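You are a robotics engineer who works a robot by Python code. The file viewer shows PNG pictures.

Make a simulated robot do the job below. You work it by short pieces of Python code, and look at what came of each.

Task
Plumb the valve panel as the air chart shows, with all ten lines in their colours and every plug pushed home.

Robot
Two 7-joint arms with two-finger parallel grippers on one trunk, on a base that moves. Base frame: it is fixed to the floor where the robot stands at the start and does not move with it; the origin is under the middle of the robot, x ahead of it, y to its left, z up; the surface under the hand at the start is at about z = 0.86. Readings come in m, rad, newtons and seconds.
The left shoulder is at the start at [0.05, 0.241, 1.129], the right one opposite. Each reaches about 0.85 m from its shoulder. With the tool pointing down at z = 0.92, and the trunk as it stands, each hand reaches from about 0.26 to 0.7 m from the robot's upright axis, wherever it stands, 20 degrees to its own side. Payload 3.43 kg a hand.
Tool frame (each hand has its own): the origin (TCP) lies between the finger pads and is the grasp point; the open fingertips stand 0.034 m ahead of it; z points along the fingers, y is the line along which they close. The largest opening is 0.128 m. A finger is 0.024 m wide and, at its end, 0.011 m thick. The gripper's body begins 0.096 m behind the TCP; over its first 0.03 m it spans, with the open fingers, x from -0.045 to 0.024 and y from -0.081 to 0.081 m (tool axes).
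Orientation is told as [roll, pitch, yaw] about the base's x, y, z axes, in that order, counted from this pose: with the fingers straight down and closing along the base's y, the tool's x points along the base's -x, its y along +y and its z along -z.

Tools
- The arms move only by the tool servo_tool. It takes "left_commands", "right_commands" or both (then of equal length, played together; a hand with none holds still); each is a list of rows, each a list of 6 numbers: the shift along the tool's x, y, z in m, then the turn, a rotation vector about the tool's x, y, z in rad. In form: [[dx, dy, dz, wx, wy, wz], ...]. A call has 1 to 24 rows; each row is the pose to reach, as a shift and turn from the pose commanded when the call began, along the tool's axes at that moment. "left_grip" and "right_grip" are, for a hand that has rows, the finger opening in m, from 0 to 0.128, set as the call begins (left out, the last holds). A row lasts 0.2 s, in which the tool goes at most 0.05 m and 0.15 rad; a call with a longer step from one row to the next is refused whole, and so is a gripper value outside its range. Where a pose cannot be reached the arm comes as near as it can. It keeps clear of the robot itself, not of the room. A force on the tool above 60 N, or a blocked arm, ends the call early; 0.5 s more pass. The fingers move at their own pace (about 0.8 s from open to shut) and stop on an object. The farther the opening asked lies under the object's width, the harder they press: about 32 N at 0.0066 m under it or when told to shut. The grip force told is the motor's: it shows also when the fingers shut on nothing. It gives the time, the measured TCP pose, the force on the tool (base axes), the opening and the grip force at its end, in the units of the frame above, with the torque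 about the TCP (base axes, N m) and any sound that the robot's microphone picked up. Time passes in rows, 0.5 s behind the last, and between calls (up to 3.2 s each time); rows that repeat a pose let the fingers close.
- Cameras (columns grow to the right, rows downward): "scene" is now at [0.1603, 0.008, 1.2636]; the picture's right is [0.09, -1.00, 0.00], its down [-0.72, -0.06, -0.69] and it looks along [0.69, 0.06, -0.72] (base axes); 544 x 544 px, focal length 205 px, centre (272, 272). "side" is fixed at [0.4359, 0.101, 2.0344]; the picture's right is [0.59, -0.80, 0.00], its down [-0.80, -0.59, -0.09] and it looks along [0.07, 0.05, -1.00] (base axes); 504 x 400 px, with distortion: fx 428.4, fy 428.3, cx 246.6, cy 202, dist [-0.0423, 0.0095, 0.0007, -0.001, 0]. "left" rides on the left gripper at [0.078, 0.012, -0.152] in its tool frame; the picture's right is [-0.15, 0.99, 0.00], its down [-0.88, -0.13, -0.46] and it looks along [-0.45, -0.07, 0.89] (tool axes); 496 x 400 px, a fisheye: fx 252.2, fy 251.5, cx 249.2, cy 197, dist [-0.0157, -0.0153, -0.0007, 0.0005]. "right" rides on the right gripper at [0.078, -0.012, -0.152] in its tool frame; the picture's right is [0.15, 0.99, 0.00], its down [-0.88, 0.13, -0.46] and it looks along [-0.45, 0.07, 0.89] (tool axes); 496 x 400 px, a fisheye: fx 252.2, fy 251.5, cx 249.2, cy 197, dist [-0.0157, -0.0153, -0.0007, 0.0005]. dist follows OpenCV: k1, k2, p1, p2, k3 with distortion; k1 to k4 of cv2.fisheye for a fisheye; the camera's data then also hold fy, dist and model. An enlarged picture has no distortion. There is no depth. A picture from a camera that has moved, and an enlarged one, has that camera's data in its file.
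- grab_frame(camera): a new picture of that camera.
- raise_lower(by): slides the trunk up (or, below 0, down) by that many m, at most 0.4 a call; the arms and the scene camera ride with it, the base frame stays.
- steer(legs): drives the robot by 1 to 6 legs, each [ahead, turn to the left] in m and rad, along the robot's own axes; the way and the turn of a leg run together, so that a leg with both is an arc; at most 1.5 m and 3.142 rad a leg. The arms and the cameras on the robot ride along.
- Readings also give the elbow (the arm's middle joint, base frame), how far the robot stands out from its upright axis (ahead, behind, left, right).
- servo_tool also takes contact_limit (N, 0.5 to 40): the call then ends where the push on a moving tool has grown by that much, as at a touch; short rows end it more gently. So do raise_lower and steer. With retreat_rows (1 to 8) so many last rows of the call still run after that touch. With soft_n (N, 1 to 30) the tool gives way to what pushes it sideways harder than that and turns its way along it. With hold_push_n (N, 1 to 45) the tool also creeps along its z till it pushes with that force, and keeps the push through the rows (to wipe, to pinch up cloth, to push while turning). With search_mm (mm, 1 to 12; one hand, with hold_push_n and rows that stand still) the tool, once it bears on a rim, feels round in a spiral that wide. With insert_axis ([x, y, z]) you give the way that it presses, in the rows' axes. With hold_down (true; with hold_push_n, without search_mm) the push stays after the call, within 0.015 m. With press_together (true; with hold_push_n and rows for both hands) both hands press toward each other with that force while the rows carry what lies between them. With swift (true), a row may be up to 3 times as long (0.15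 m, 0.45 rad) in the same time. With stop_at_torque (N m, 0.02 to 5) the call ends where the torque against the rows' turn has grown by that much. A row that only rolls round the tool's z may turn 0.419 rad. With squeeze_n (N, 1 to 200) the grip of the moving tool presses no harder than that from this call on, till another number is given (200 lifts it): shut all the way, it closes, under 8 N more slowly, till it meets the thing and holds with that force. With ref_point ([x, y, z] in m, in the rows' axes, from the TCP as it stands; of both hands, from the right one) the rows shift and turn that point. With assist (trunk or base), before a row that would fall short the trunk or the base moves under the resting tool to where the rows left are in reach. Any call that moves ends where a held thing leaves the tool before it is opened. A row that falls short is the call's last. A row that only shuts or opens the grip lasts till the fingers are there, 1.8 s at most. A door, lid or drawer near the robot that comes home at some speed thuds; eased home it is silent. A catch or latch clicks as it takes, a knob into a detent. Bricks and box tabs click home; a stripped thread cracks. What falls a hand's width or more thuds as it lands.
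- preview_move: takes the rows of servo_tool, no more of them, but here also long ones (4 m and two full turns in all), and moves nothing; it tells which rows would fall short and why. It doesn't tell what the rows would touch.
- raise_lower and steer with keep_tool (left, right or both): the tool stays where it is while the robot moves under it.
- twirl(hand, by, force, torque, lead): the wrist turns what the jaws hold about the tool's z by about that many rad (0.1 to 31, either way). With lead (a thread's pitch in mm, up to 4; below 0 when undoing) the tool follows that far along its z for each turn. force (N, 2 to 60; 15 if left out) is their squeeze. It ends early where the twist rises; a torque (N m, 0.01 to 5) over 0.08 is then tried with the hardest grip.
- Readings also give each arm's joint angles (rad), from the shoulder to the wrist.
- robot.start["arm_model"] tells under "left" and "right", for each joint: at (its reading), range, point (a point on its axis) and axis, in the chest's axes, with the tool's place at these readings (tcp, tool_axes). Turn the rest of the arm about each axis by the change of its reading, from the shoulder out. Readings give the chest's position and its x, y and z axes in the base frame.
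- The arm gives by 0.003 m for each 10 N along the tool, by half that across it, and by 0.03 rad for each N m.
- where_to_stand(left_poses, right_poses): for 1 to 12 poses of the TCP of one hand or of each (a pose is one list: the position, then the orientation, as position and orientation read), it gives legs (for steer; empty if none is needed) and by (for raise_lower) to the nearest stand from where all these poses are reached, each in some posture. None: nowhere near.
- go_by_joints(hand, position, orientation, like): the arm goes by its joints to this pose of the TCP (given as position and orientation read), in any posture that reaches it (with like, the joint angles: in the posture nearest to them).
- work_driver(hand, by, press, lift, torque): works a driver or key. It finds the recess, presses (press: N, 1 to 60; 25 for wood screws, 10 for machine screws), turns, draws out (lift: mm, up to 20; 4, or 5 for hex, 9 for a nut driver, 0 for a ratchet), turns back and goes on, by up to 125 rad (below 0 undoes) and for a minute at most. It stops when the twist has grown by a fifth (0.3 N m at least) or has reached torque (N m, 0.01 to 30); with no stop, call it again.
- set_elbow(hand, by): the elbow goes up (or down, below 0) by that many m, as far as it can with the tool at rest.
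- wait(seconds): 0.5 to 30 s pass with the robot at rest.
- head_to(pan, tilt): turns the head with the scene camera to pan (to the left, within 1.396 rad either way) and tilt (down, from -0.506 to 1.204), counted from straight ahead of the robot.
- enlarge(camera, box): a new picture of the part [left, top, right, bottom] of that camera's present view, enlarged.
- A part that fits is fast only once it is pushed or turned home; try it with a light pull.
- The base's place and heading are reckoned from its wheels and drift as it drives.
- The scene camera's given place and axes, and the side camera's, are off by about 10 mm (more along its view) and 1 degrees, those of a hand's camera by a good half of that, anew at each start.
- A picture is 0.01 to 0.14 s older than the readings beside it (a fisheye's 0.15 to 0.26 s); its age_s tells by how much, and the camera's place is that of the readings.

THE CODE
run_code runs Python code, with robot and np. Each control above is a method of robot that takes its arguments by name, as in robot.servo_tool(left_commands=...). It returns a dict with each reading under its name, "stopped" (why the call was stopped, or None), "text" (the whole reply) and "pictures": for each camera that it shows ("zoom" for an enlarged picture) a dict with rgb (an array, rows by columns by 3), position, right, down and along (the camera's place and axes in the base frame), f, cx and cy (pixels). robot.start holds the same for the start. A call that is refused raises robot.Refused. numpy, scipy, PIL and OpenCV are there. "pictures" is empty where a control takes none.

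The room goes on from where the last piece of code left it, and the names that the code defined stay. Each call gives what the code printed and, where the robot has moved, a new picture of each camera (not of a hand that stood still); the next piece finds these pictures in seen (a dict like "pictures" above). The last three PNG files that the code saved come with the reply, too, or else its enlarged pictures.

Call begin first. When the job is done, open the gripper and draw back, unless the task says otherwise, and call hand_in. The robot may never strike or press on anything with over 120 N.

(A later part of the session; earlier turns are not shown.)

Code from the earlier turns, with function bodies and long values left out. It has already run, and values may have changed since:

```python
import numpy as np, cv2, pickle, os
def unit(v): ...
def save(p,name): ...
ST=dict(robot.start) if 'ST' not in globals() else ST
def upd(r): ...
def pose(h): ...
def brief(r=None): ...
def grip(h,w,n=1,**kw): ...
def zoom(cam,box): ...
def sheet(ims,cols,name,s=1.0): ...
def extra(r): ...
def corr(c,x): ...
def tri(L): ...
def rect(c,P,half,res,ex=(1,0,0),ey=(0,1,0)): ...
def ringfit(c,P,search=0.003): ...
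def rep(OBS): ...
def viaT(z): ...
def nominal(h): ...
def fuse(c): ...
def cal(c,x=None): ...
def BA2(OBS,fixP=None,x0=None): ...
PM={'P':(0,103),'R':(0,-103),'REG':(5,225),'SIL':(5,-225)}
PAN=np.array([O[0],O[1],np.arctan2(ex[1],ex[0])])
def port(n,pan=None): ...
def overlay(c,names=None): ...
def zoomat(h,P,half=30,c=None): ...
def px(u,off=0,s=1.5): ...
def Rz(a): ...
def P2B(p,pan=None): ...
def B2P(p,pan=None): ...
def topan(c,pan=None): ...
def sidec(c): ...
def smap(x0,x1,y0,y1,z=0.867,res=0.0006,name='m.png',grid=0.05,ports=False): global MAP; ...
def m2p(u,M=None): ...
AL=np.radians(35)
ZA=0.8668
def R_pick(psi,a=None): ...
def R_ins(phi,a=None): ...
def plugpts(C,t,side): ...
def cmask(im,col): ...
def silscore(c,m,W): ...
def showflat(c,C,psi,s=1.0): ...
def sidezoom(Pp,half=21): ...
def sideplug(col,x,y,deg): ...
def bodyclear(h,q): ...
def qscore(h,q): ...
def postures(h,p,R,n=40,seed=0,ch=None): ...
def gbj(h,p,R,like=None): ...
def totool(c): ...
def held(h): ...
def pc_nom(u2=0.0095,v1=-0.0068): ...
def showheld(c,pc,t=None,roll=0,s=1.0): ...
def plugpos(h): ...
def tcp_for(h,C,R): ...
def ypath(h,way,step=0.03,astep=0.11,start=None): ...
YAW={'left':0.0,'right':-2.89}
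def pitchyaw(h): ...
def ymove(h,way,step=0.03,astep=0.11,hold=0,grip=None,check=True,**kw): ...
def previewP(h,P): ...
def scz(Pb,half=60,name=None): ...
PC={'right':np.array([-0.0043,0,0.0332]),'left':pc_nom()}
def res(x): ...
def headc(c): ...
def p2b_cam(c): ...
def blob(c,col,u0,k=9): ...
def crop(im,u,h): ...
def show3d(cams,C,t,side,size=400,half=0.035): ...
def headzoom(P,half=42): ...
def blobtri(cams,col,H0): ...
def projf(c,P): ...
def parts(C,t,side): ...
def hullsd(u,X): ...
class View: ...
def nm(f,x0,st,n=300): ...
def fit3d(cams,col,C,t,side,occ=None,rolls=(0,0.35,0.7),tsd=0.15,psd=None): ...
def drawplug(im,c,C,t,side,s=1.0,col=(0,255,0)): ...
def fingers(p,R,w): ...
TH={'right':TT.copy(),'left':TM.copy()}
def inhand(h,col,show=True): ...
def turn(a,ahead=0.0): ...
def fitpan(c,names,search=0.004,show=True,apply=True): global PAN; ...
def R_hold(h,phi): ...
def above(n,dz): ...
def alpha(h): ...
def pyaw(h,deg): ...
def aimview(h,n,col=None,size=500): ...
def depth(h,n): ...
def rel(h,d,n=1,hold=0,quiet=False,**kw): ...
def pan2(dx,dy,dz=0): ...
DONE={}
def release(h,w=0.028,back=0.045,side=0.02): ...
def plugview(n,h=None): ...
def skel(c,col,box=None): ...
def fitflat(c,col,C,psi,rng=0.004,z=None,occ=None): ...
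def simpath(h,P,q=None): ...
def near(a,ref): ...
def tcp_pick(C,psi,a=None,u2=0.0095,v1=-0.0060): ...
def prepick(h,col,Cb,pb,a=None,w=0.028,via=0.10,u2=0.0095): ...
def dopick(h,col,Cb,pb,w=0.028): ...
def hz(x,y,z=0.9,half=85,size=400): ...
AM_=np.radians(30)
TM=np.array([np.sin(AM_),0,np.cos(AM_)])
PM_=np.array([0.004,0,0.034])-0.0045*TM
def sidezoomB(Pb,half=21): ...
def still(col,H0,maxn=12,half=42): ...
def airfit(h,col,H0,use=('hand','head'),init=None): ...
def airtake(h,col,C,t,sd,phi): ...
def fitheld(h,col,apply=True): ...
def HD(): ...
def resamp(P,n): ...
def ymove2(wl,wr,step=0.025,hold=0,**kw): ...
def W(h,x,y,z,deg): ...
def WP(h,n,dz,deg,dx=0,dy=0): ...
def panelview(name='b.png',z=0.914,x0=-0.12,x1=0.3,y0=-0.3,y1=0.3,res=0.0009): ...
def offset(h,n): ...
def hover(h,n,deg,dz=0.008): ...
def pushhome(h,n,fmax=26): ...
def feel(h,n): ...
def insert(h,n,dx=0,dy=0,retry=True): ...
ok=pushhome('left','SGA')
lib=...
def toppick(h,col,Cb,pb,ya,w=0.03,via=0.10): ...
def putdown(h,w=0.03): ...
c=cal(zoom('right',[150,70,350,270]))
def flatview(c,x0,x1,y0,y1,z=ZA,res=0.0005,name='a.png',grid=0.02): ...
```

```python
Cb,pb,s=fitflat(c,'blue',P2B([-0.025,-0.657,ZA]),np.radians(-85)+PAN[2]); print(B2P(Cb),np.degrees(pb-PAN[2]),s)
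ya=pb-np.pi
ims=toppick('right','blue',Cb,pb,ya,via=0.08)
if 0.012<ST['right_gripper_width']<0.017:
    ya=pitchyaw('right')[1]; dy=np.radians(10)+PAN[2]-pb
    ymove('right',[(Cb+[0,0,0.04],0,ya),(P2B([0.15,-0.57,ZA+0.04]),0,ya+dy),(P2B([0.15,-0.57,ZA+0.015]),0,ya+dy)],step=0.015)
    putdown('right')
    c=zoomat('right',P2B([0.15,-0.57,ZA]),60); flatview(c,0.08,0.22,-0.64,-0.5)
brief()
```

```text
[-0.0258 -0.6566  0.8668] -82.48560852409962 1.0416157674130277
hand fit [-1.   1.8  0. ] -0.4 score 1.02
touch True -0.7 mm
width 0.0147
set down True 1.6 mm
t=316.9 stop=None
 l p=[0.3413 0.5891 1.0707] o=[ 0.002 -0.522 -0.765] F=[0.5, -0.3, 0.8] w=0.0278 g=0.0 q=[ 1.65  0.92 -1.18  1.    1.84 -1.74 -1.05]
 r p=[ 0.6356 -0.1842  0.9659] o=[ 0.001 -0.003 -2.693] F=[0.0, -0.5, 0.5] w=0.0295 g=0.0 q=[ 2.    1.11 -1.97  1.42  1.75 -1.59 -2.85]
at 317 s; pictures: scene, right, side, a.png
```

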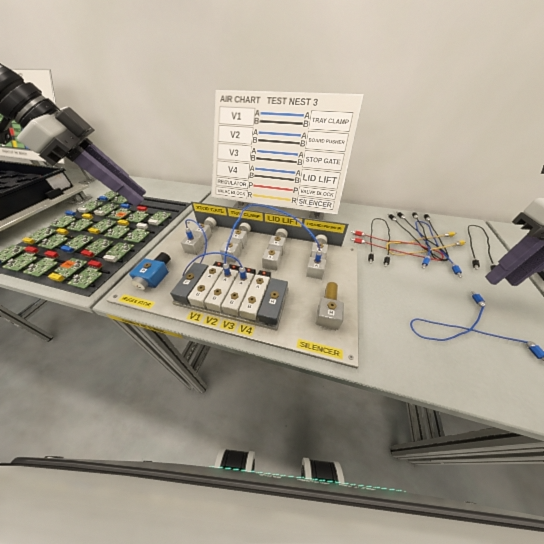

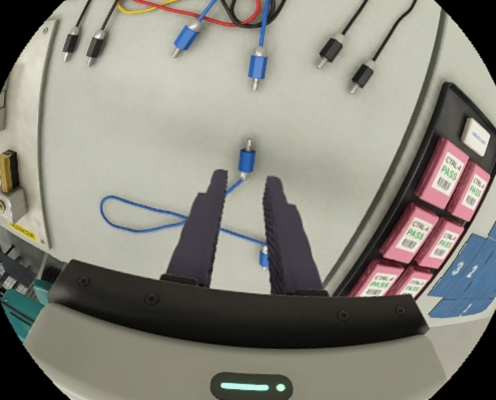

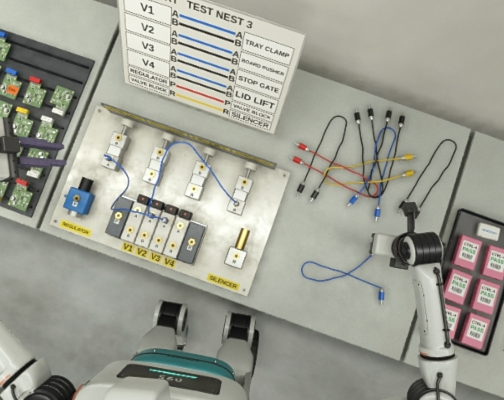

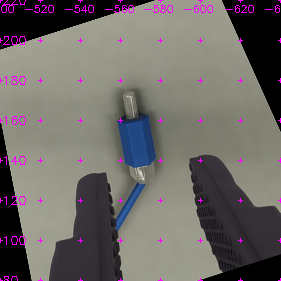

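```python
Cb,pb,s=fitflat(c,'blue',P2B([0.15,-0.568,ZA]),np.radians(10)+PAN[2]); print(B2P(Cb),np.degrees(pb-PAN[2]),s)
C2,p2,ims=prepick('right','blue',Cb,pb,via=0.08)
im2=dopick('right','blue',C2,p2)
assert im2 and 0.011<ST['right_gripper_width']<0.017
ya=YAW['right']
ymove('right',[(P2B([0.14,-0.55,1.0]),1.05,ya),(P2B([0.11,-0.50,1.2]),1.35,-2.55),(P2B([0.09,-0.46,1.32]),1.6,-2.5)],step=0.02)
ymove('right',[(P2B([0.07,-0.38,1.425]),1.85,-2.5)],step=0.008)
def leftbeside(deg=-95,dz=0.495):
    H0=plugpos('right')-[0,0,dz]-0.02*unit(pose('right')[1][:,2]*[1,1,0]); phi=HD()+np.radians(deg); d=np.array([np.cos(phi),np.sin(phi),0])
    PC['left']=PM_.copy(); TH['left']=TM.copy()
    r=ymove('left',[(P2B([-0.03,0.05,1.11]),-AM_,phi),(H0-0.09*d+[0,0,0.16],-AM_,phi),(H0-0.075*d+[0,0,0.02],-AM_,phi)],grip=0.06,hold=1)
    return H0,phi
H0,phi=leftbeside(); still('blue',H0)
C,t,sd,im3=airfit('left','blue',H0); sheet(im2+im3,3,'a.png'); brief()
```

```text
[ 0.1503 -0.5682  0.8668] 10.380099858664561 1.0658665608876514
hand fit [ 0.6 -1.   0. ] -0.1 score 0.92
touch True 0.2 mm
at table [-0.3  0.8  0. ] 0.2 score 0.88
width 0.0145
held: along 0.3 mm, across 0.7 mm, score 0.82
still after 3 [0. 0.]
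hang [ 0.4923 -0.0308  0.9292] [ 0.0557 -0.381   0.9292] tilt [ 1.1 -0.2] score 1.04 blob err [array([-2.4, -3.2]), array([ 2.1, -2.2])]
t=343.9 stop=None
 l p=[0.4582 0.0459 0.9772] o=[ 0.005 -0.524 -1.192] F=[0.0, 0.3, -0.3] w=0.0598 g=0.1 q=[ 1.56  0.07 -1.44  1.44  1.69 -1.19 -0.3 ]
 r p=[ 0.4801 -0.0459  1.4186] o=[3.142 1.292 0.639] F=[0.8, -0.1, 0.3] w=0.0145 g=31.8 q=[ 2.2   1.37 -1.18  2.42  0.86 -1.07 -1.98]
at 344 s; pictures: scene, right, left, side, a.png
```

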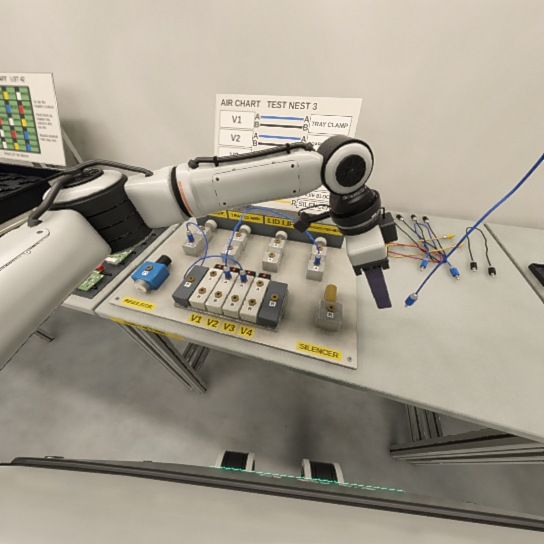

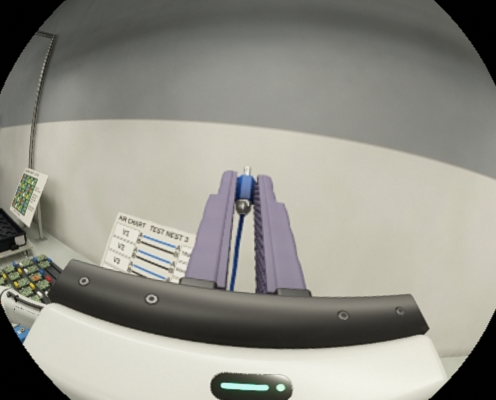

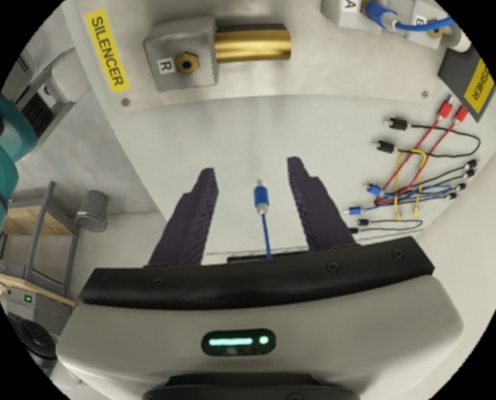

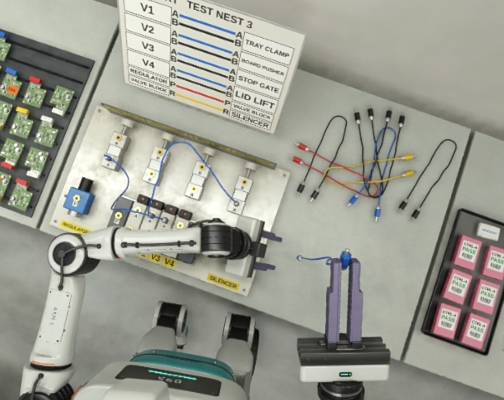

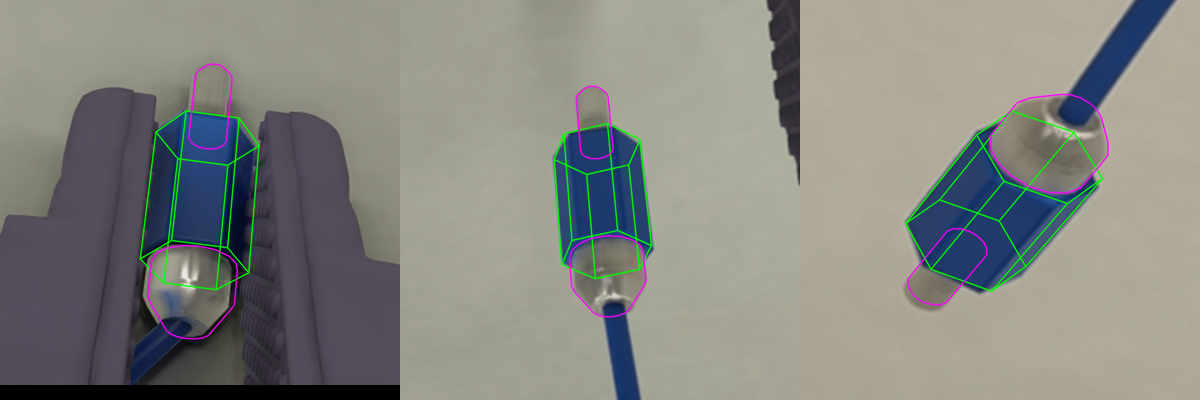

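```python
def bothdown(C,phi):
    ymove('right',[(P2B([0.10,-0.42,1.34]),1.6,-2.5)],step=0.02)
    ymove('left',[(C+[0,0,0.1],-AM_,phi),(P2B([0.06,-0.12,1.12]),-AM_,pyaw('left',-65))],step=0.03)
    return ymove('right',[(P2B([0.12,-0.42,1.22]),1.0,-2.5),(P2B([0.10,-0.41,1.16]),0.3,-3.2),(P2B([0.06,-0.41,1.12]),-AL,-4.43)],step=0.02)
def regpan(search=0.005):
    c=headzoom(P2B([0.08,0,0.914]),95); return fitpan(c,[n for n in PM if n not in DONE],search)
ims=airtake('left','blue',C,t,sd,phi)
assert 0.011<ST['left_gripper_width']<0.016
bothdown(C,phi)
turn(0.26); regpan(); brief(); print(ST['chest position']); sheet(ims,2,'a.png'); print(PC,TH)
```

```text
between fingers: off [-1.4 -0.2 -0.4] moved [1.  0.  0.2] score 0.66
width 0.0144
held: along 0.3 mm, across 0.4 mm, score 0.63
base [-0.0016, -0.0011, 0.716] in panel [-0.4103 -0.2146  0.    ] 24.8 None
panel shift [ 1.1 -1.  -3.3] resid mm [0.1 0.1 0.  0.1 0.  0.1 0.1 0.1 0.1 0.1 0.1 0.3 0.1 0.1 0.1 0. ]
t=361.7 stop=None
 l p=[0.3408 0.3282 1.1467] o=[ 0.003 -0.525 -0.588] F=[-0.3, -0.6, -0.3] w=0.0144 g=32.3 q=[ 1.84  0.52 -1.24  1.58  1.9  -1.49 -0.12]
 r p=[0.5129 0.0526 1.1457] o=[-0.004 -0.606  2.115] F=[0.8, -0.1, 0.2] w=0.0145 g=32.1 q=[ 2.41  1.22 -1.96  1.64  2.37 -1.58 -0.88]
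[0.0002, 0.0013, 1.1369]
{'right': array([-0.0038, -0.    ,  0.0339]), 'left': array([0.0019, 0.    , 0.0304])} {'right': array([0.5736, 0.    , 0.8192]), 'left': array([0.5014, 0.    , 0.8652])}
at 362 s; pictures: scene, right, left, side, a.png
```

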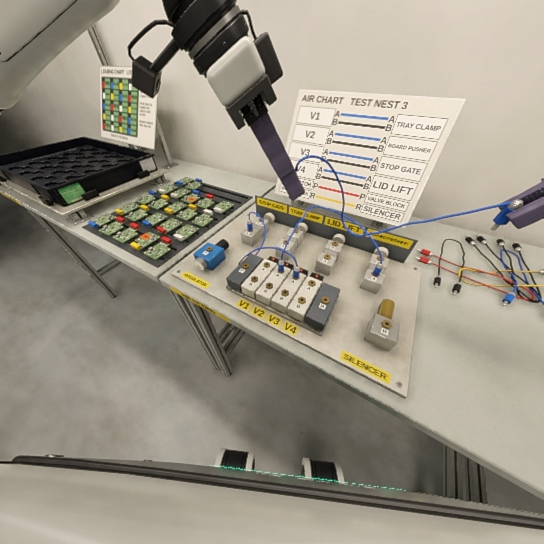

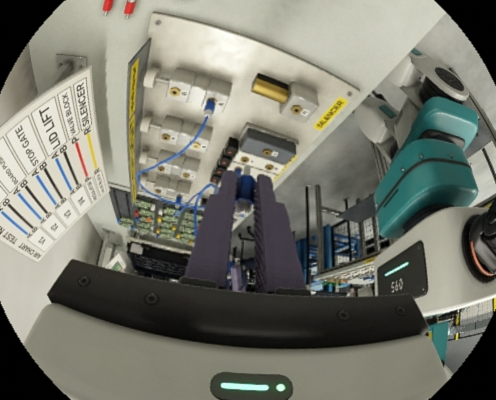

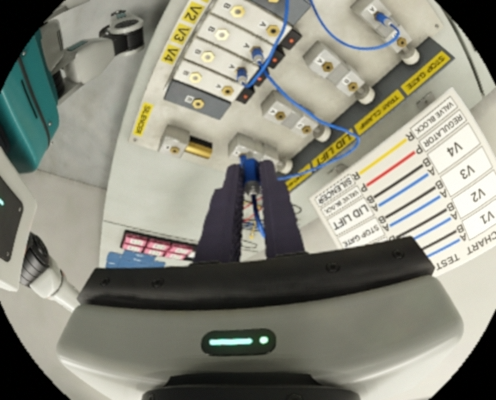

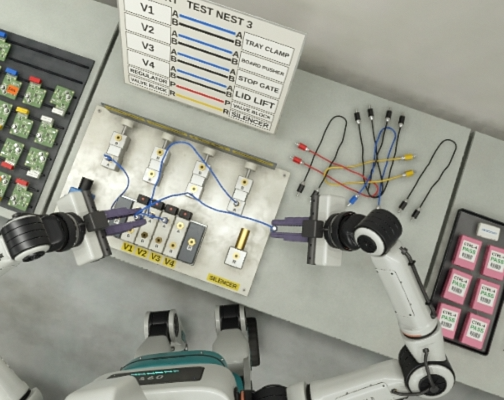

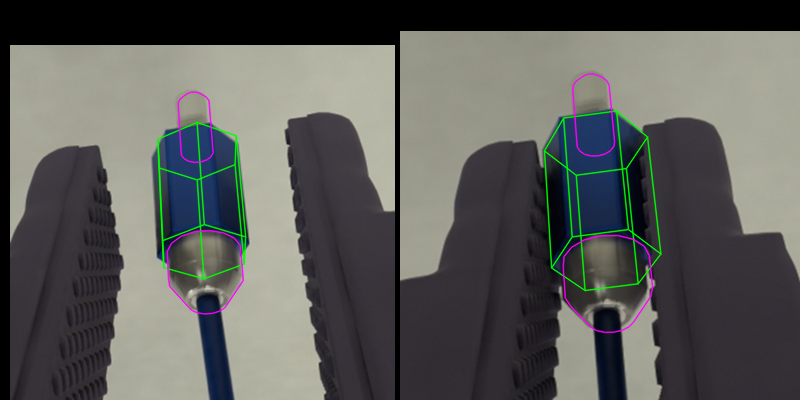

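```python
r=ymove2([W('left',0.08,0.14,1.12,-60),W('left',0.10,0.33,1.06,-60)],[W('right',0.02,-0.15,1.12,50),WP('right','V1A',0.10,20,-35,0)],hold=1); brief()
panelview()
```

```text
PREVIEW left hand would fall short: row 14, 15, 16, 17, 18, 19 (row 14: joint 4 at its end (1 is at the shoulder); short by 0.006 m and 0.0 rad; no clear posture reaches the last pose from here; it does with the base 0.2 m ahead and 0.0 to the left; it does with the tool turned by [0.332, -0.314, 0.262] rad about the base axes; with assist the robot looks for a place from which the rows are in reach)
t=361.7 stop=None
 l p=[0.3408 0.3282 1.1467] o=[ 0.003 -0.525 -0.588] F=[-0.3, -0.6, -0.3] w=0.0144 g=32.3 q=[ 1.84  0.52 -1.24  1.58  1.9  -1.49 -0.12]
 r p=[0.5129 0.0526 1.1457] o=[-0.004 -0.606  2.115] F=[0.8, -0.1, 0.2] w=0.0145 g=32.1 q=[ 2.41  1.22 -1.96  1.64  2.37 -1.58 -0.88]
at 362 s; pictures: scene, side, b.png
```

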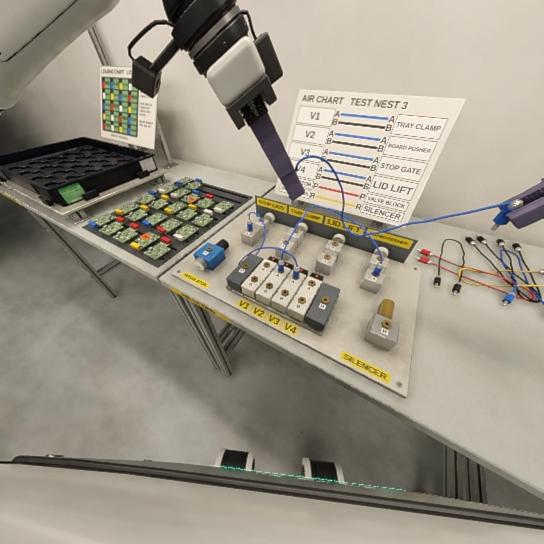

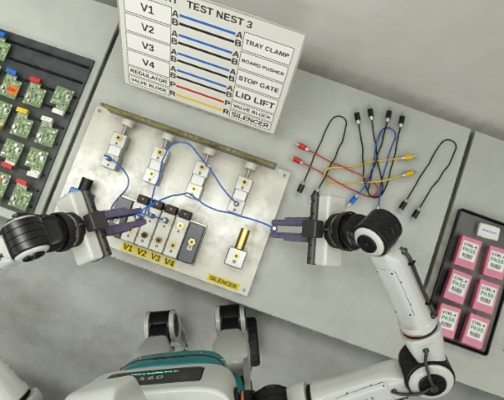

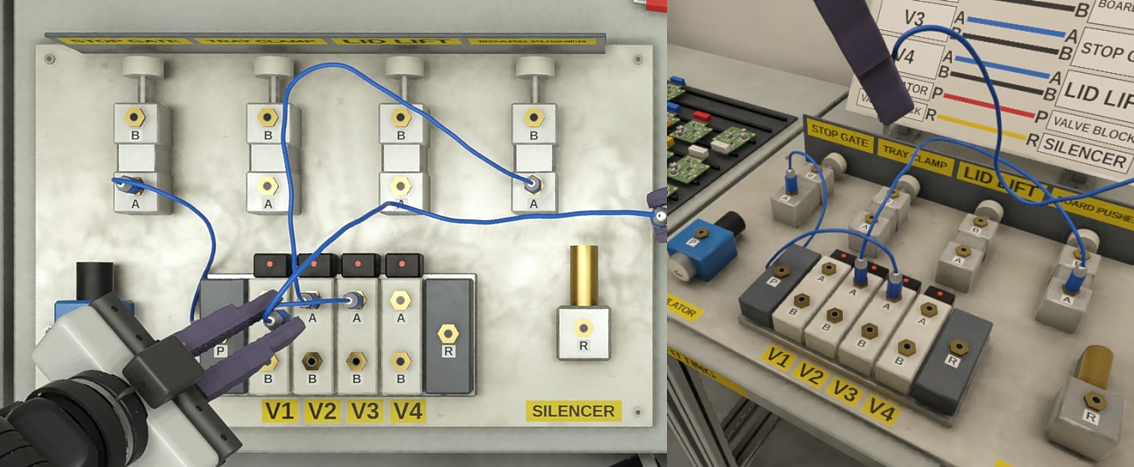

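```python
r=ymove2([W('left',0.08,0.14,1.13,-45),W('left',0.10,0.31,1.07,-25)],[W('right',0.02,-0.15,1.13,50),WP('right','V1A',0.10,20,-35,0)],hold=1); brief()
panelview()
```

```text
t=366.1 stop=None
 l p=[0.3317 0.6451 1.0965] o=[ 0.001 -0.526 -0.161] F=[-0.3, -0.6, -0.6] w=0.0144 g=32.2 q=[ 1.76  0.56 -1.29  0.74  1.72 -1.53 -0.65]
 r p=[0.2933 0.3617 1.0611] o=[ 0.002 -0.61   0.63 ] F=[-0.9, -0.4, -0.3] w=0.0145 g=31.9 q=[ 2.44 -0.14 -2.    1.64  1.83 -1.15  1.73]
at 366 s; pictures: scene, right, left, side, b.png
```

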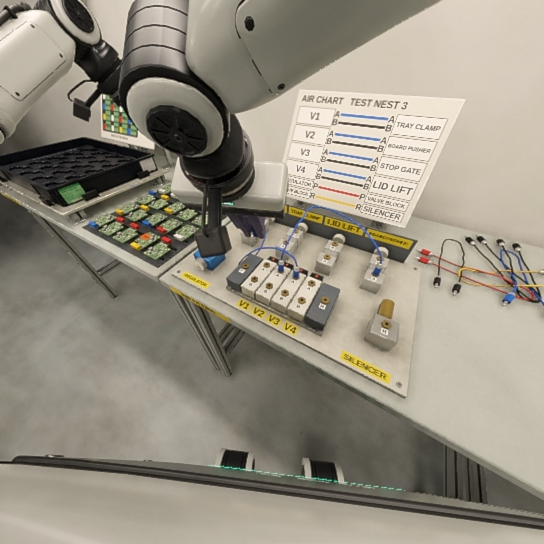

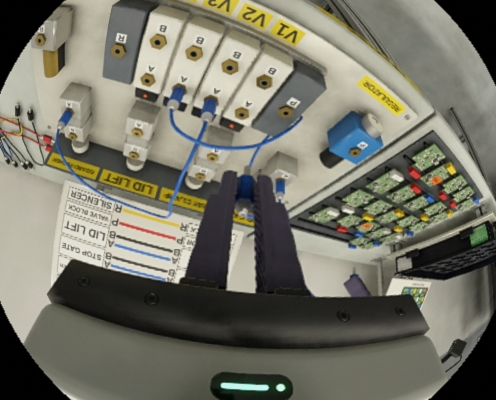

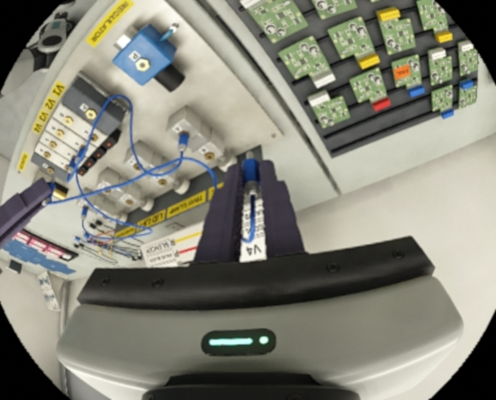

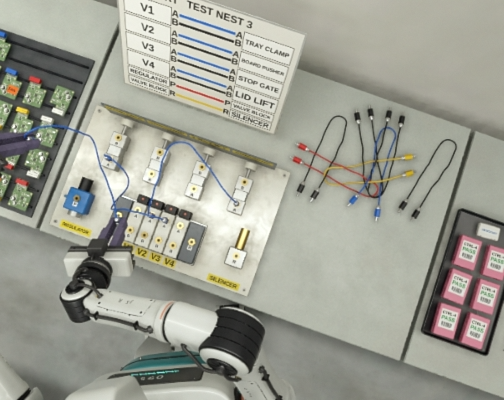

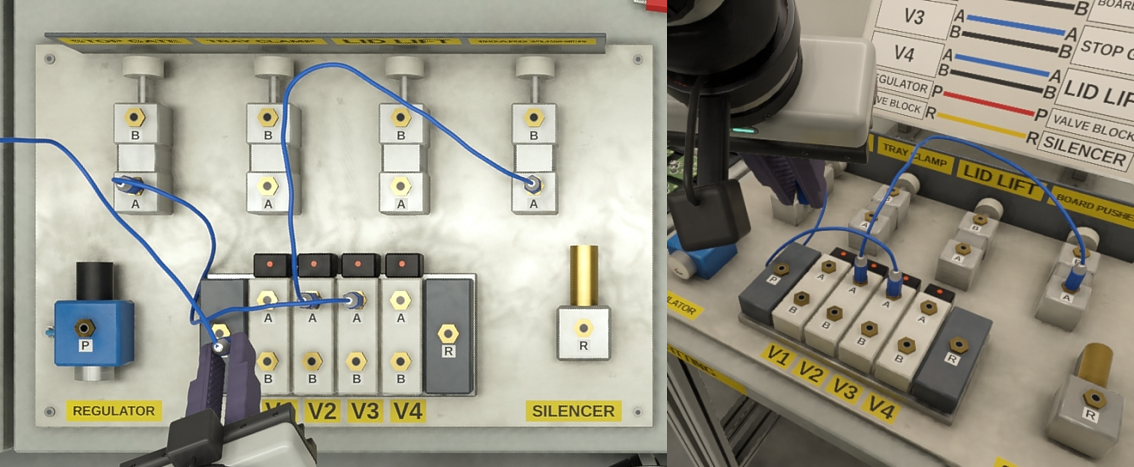

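```python
r=ymove2([W('left',0.10,0.31,1.03,-25)],[WP('right','V1A',0.012,15,-35,0)],step=0.012,contact_limit=6)
r=ymove('right',[WP('right','V1A',0.010,15,-5,0)],step=0.006,contact_limit=6)
ims=hover('right','V1A',15); brief()
panelview(); sheet(ims,2,'a.png')
```

```text
offset [-0.3  0.7  8.7] port seen off [-0.9  0.7]
offset [0.4 0.  8.3] port seen off [-1.1 -0.3]
right V1A tip-port mm (panel axes) [-0.1 -0.1  8.3] tilt deg [ 0.1 -0.1]
t=373.1 stop=None
 l p=[0.3294 0.6463 1.057 ] o=[ 0.001 -0.526 -0.161] F=[0.2, -0.6, -0.7] w=0.0144 g=31.9 q=[ 1.69  0.61 -1.32  0.84  1.74 -1.45 -0.63]
 r p=[0.3269 0.3727 0.971 ] o=[-0.001 -0.613  0.538] F=[0.4, -0.5, -0.6] w=0.0145 g=32.1 q=[ 2.2  -0.18 -2.1   1.6   1.61 -1.14  1.91]
at 373 s; pictures: scene, right, left, side, b.png, a.png
```

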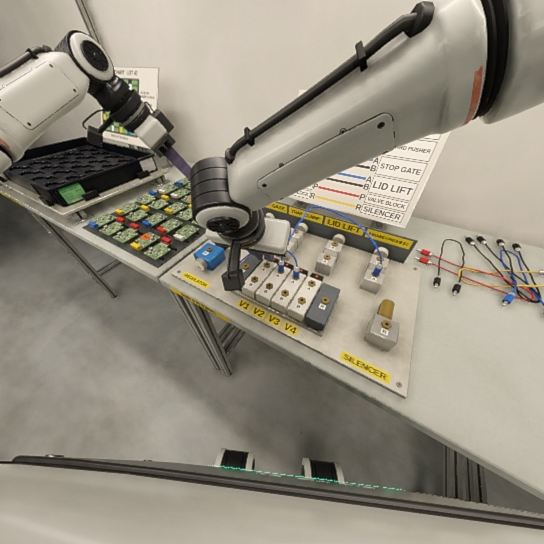

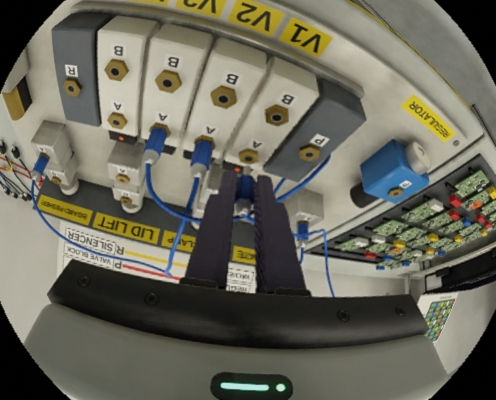

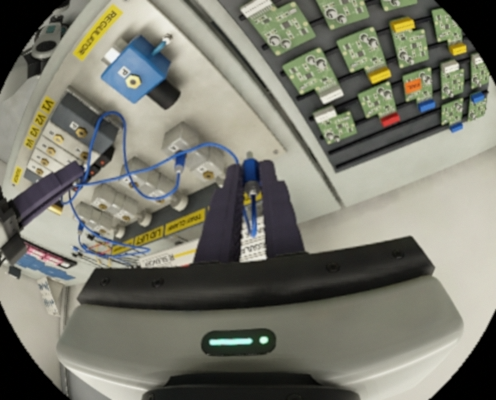

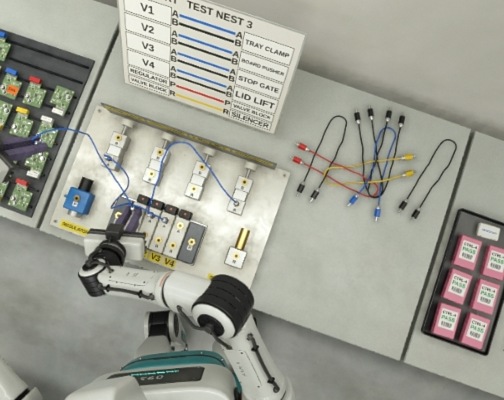

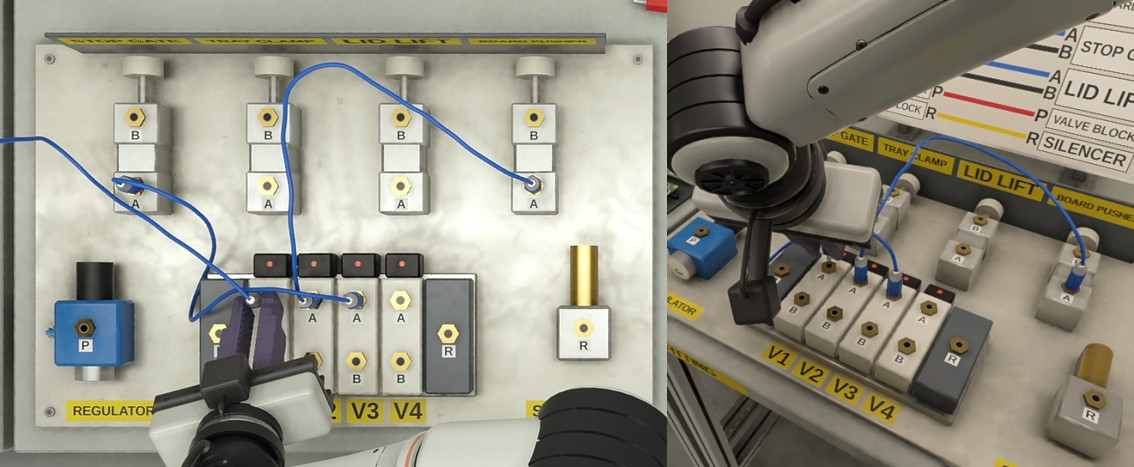

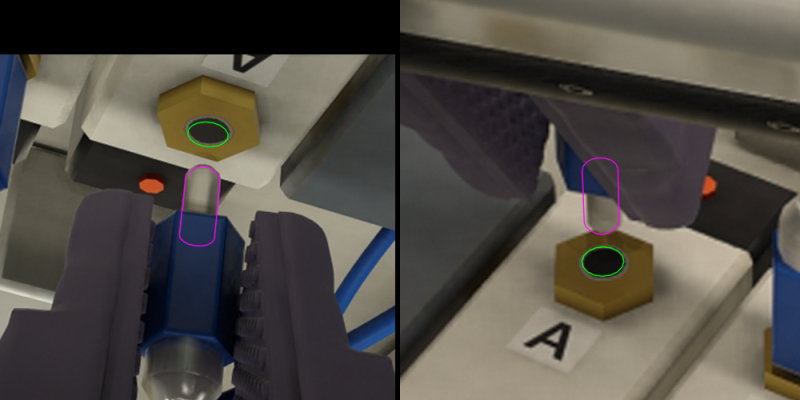

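```python
ok=insert('right','V1A'); print(ok)
assert ok
release('right',w=0.024); rel('right',pan2(-20,-30,80),3)
ymove('right',[W('right',-0.02,-0.25,1.12,60)])
ims=plugview('V1A')
ymove('left',[W('left',0.14,0.18,1.08,-50),WP('left','TCA',0.07,-70)],step=0.015); brief()
panelview(); sheet(ims,1,'a.png')
```

```text
first stop: depth 4.3 stopped None [-0.2, -0.4, 0.1]
push: depth 8.5 free None [-2.2 -4.1 13.8]
push: depth 12.4 free snap [-2.7 -4.9 15.1]
eased [-1.8 -2.3 -0.5] depth 12.4; pull [ -1.5   0.5 -10.3] depth 13.5
True
t=396.9 stop=None
 l p=[0.4368 0.4234 1.0344] o=[ 0.002 -0.52  -0.938] F=[-0.7, 0.4, -0.5] w=0.0144 g=31.9 q=[ 1.64  0.19 -1.25  0.74  1.83 -1.59 -1.05]
 r p=[0.3779 0.0499 1.1463] o=[-0.001 -0.607  1.327] F=[-1.0, 0.0, 0.4] w=0.0245 g=0.0 q=[ 2.47  1.33 -1.55  2.39  2.07 -1.47  0.58]
at 397 s; pictures: scene, right, left, side, b.png, a.png
```

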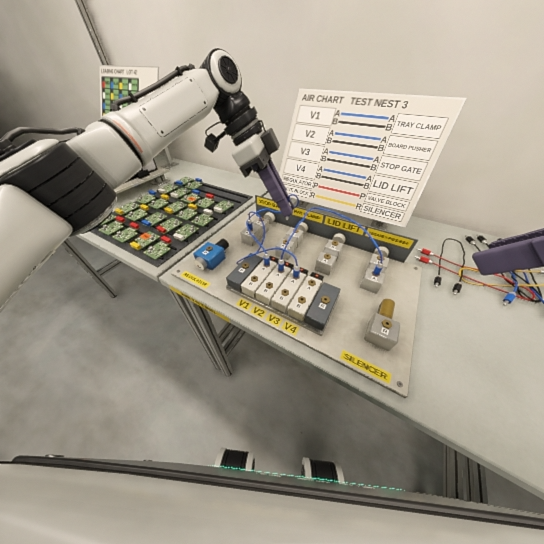

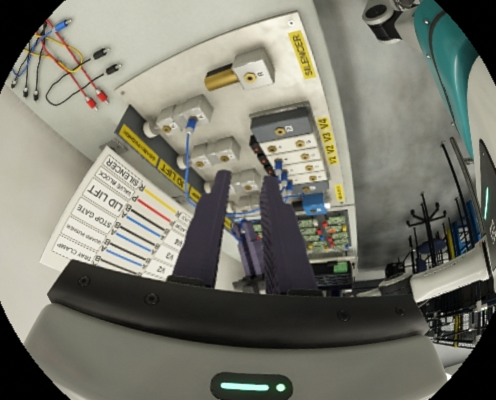

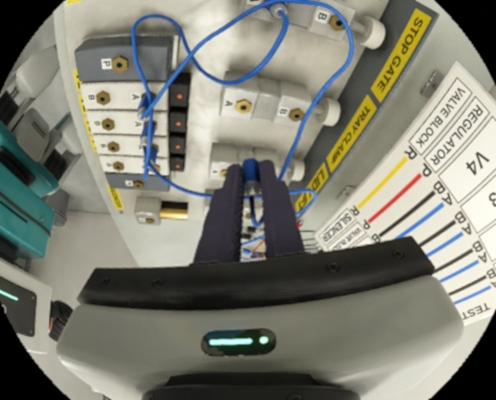

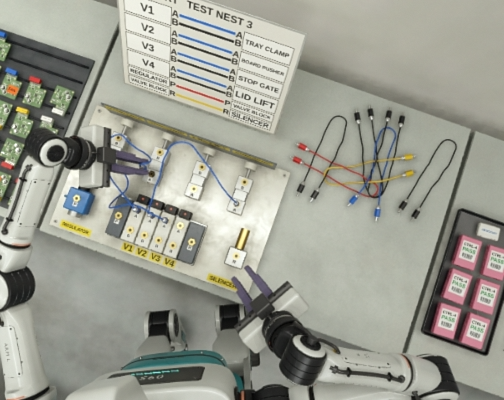

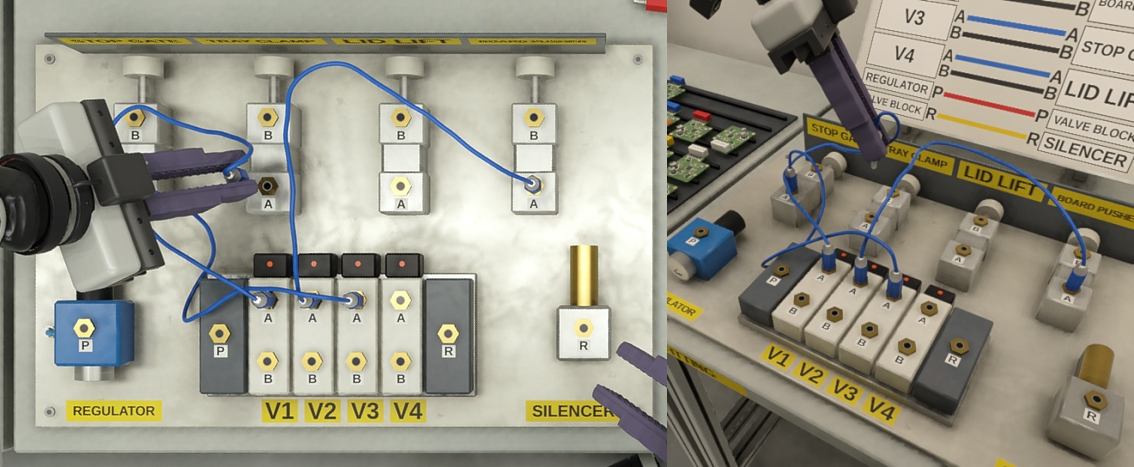

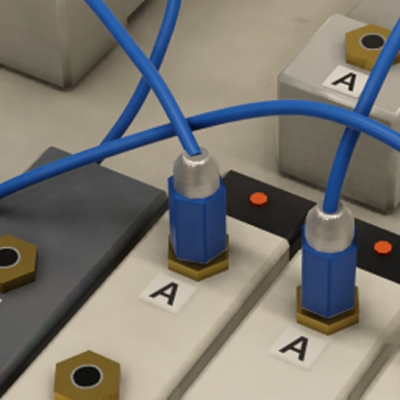

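```python
ims=hover('left','TCA',-70)
ok=insert('left','TCA'); print(ok)
if ok:
    release('left'); rel('left',pan2(-10,20,90),4); ymove('left',[W('left',-0.02,0.25,1.12,-40)])
panelview(); sheet(ims+plugview('TCA'),3,'a.png')
```

```text
offset [1.3 0.4 8. ] port seen off [-0.4 -0.2]
offset [ 0.7 -0.7  7.8] port seen off [-0.1 -1.2]
offset [ 0.7 -0.6  7.9] port seen off [-0.1 -1.5]
left TCA tip-port mm (panel axes) [-0.7 -0.6  7.9] tilt deg [ 0.  -0.1]
first stop: depth 5.5 stopped None [2.5, -1.8, -0.3]
push: depth 9.8 free None [ 0.5 -0.3 12.4]
push: depth 12.4 free snap [ 0.5  0.2 14.2]
eased [ 2.  -2.1  0.5] depth 12.5; pull [ 2.6 -2.6 -4.3] depth 12.4
True
at 417 s; pictures: scene, left, side, b.png, a.png
```

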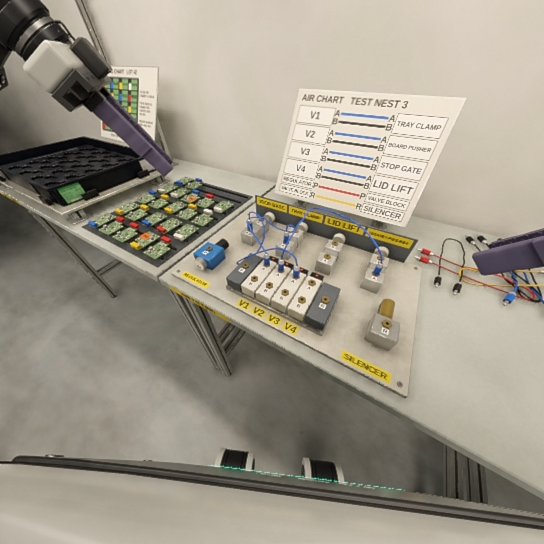

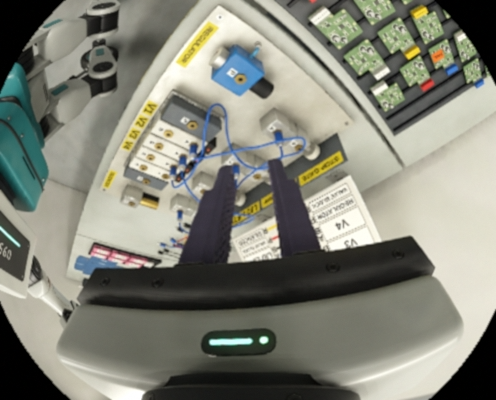

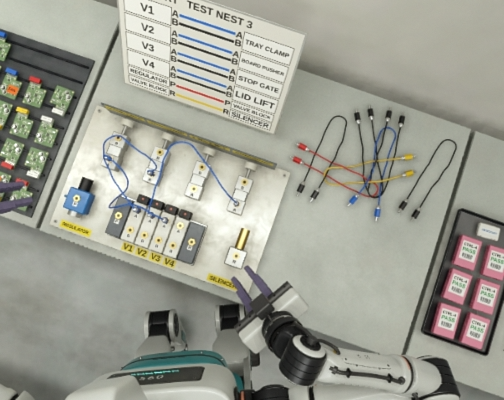

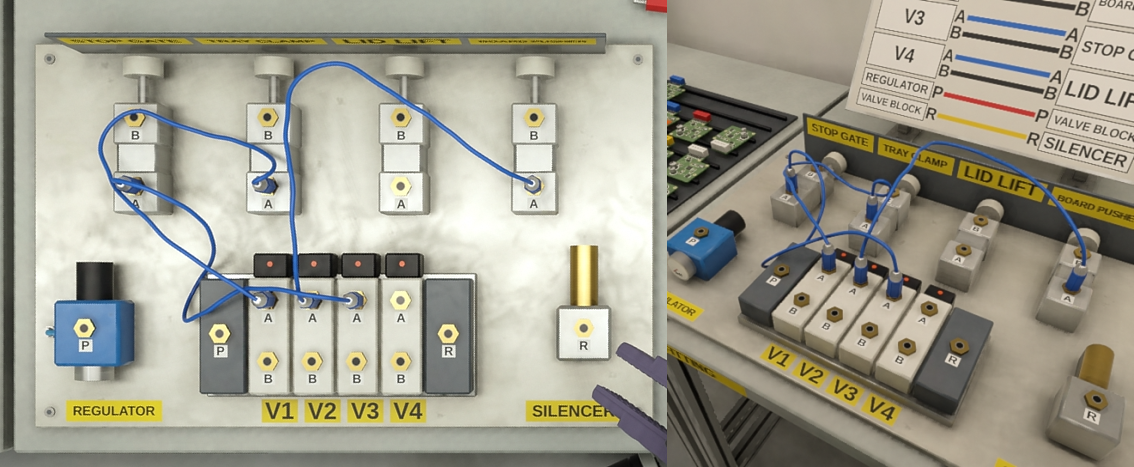

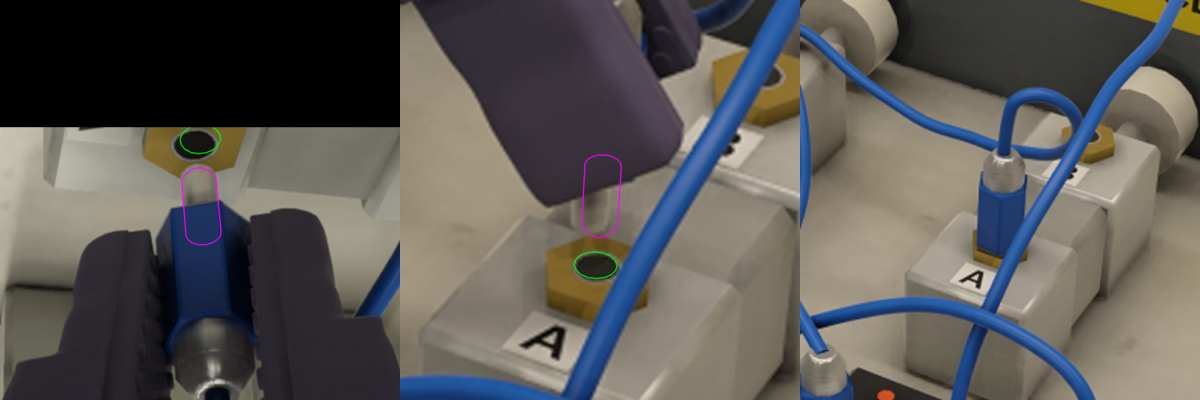

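```python
smap(0.2,0.56,-0.64,-0.26,name='b.png',res=0.00036)
c=headc(zoom('scene',[450,215,544,309])); save(c,'a.png')
```

```text
at 417 s; pictures: b.png, a.png
```

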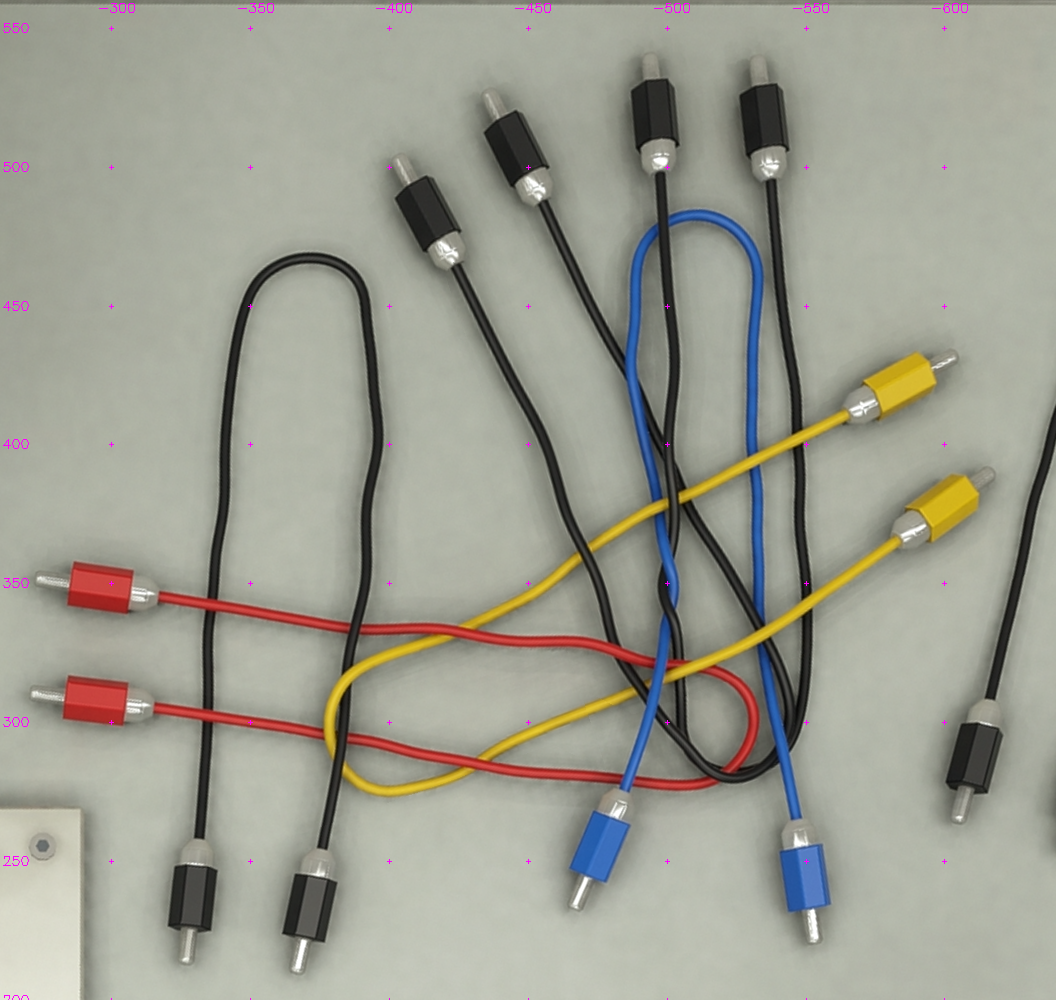

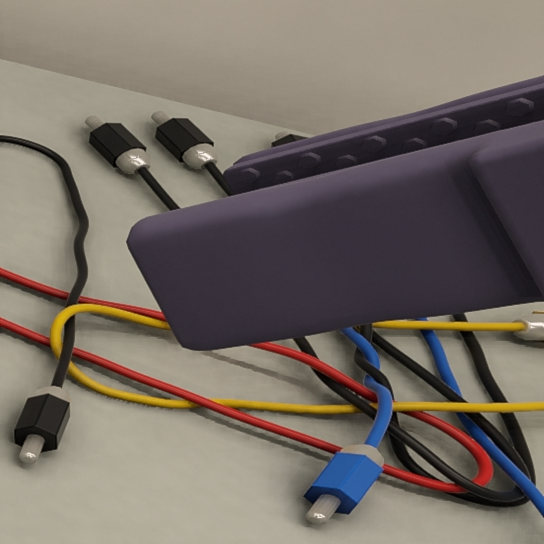

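```python
ymove('left',[W('left',-0.04,0.12,1.14,-45)])
turn(-0.22)
upd(robot.head_to(pan=-0.25,tilt=0.81)); regpan()
Cp,psi,im=sideplug('blue',0.244,-0.55,-171); Cb=P2B(Cp); pb=psi+PAN[2]
PC['right']=np.array([0,0,0.0272]); YAW['right']=pitchyaw('right')[1]; print(YAW)
ya=near(pb+np.pi,-5.8); yf=lambda deg:np.radians(deg)+PAN[2]-np.pi
way=[(Cb+[0,0,0.1],0,ya),(Cb,0,ya),(P2B([0.16,-0.56,1.0]),0.3,yf(-150)),(P2B([0.16,-0.57,1.12]),0.8,yf(-90)),(P2B([0.16,-0.53,1.25]),1.3,yf(-10)),(P2B([0.1,-0.45,1.42]),1.6,yf(20))]
print(ya,yf(-150)); P=ypath('right',way); print(simpath('right',P)[::5].round(2)); print(previewP('right',P)); save(im,'a.png')
```

```text
base [-0.0017, -0.0022, 0.5] in panel [-0.4107 -0.2158  0.    ] 12.6 None
panel shift [-0.8  0.4  2.4] resid mm [0.1 0.  0.  0.  0.1 0.1 0.  0.1 0.  0.1 0.  0. ]
plug [ 0.2437 -0.5498  0.8668] -171.7 score 1.07
{'left': np.float64(-0.7258215475362282), 'right': np.float64(-5.174329403257429)}
-5.856436663407859 -5.4776482317649045
[[ 2.47  1.34 -1.65  2.35  2.01 -1.48  0.55  0.    0.  ]
 [ 2.29  1.26 -1.84  1.99  1.8  -1.56  0.44  0.    0.  ]
 [ 2.08  1.   -1.97  1.33  1.8  -1.58  0.25  0.    0.  ]
 [ 1.81  0.84 -2.    0.93  1.85 -1.47  0.11  0.    0.  ]
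 [ 1.94  0.83 -2.02  0.97  1.85 -1.77 -0.1   0.    0.  ]
 [ 2.11  0.67 -2.24  0.93  1.87 -1.97 -0.51  0.    0.  ]
 [ 2.27  0.56 -2.4   1.12  1.77 -1.97 -0.87  0.    0.  ]
 [ 2.49  0.61 -2.42  1.53  1.55 -1.9  -1.08  0.    0.  ]
 [ 2.74  0.77 -2.44  1.96  1.29 -1.75 -1.3   0.    0.  ]
 [ 2.93  1.19 -2.36  2.25  0.99 -1.57 -1.74  0.    0.  ]
 [ 2.94  1.46 -2.02  2.26  1.12 -1.32 -2.22  0.    0.  ]]
None
at 421 s; pictures: scene, right, left, side, a.png
```

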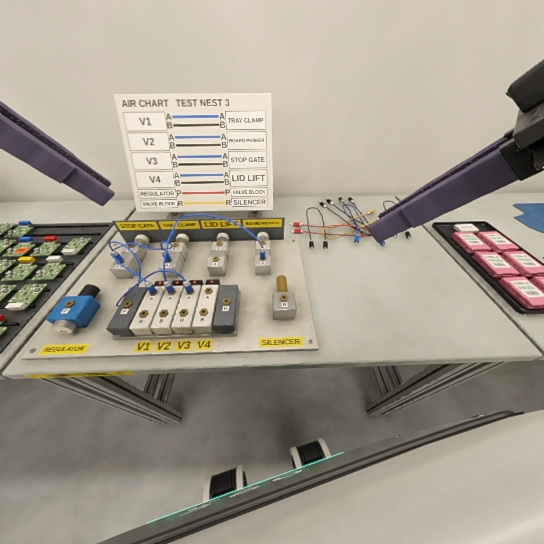

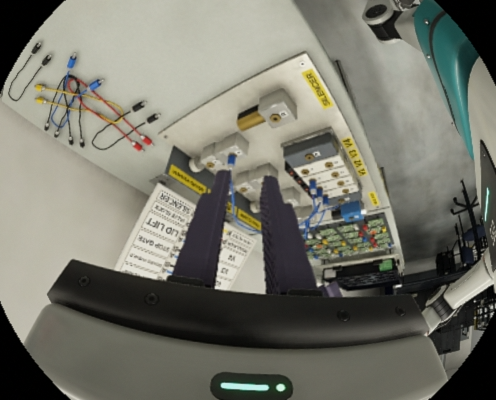

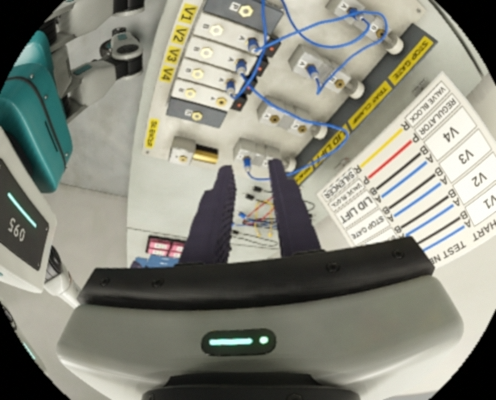

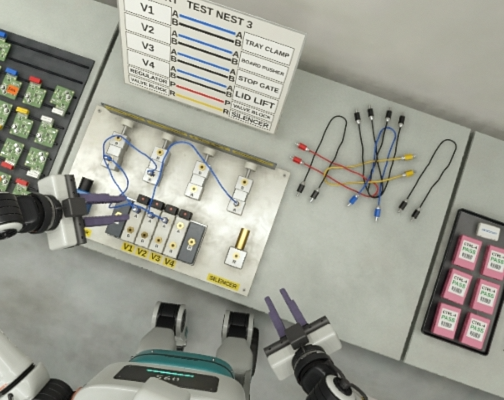

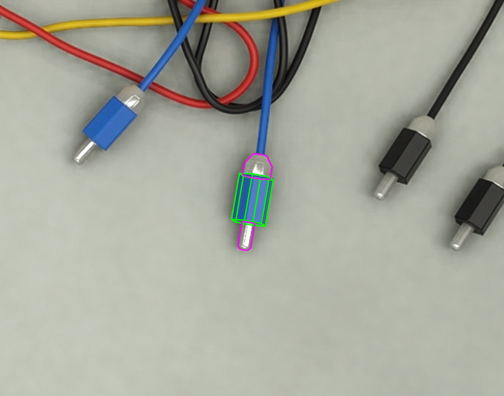

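```python
ims=toppick('right','blue',Cb,pb,ya,via=0.10)
assert 0.012<ST['right_gripper_width']<0.017
def heap(size=500,x=0.33,y=-0.47):
    return cv2.resize(sidezoom([x,y,ZA],48)['rgb'],(size,int(size*396/504)),interpolation=cv2.INTER_AREA)
ims=[]
for x,y,z,pi,dg in ((0.15,-0.57,0.90,0.0,-171),(0.05,-0.60,0.95,0.1,-160)):
    r=ymove('right',[(P2B([x,y,z]),pi,yf(dg))],step=0.01,hold=1,contact_limit=8); ims.append(heap())
sheet(ims,2,'a.png'); brief()
```

```text
hand fit [1.  0.5 0. ] 2.1 score 1.01
touch True 0.1 mm
width 0.0142
t=440.5 stop=None
 l p=[0.3368 0.366  1.1668] o=[-0.001 -0.517 -0.718] F=[-0.1, -0.1, 0.0] w=0.0286 g=0.1 q=[ 1.83  0.82 -1.15  1.63  1.96 -1.66 -0.24]
 r p=[ 0.5508 -0.2415  0.9776] o=[0.002 0.099 0.631] F=[0.5, -0.1, 0.6] w=0.0142 g=32.3 q=[ 2.07  1.44 -1.88  1.76  1.69 -1.84  0.19]
at 441 s; pictures: scene, right, side, a.png
```

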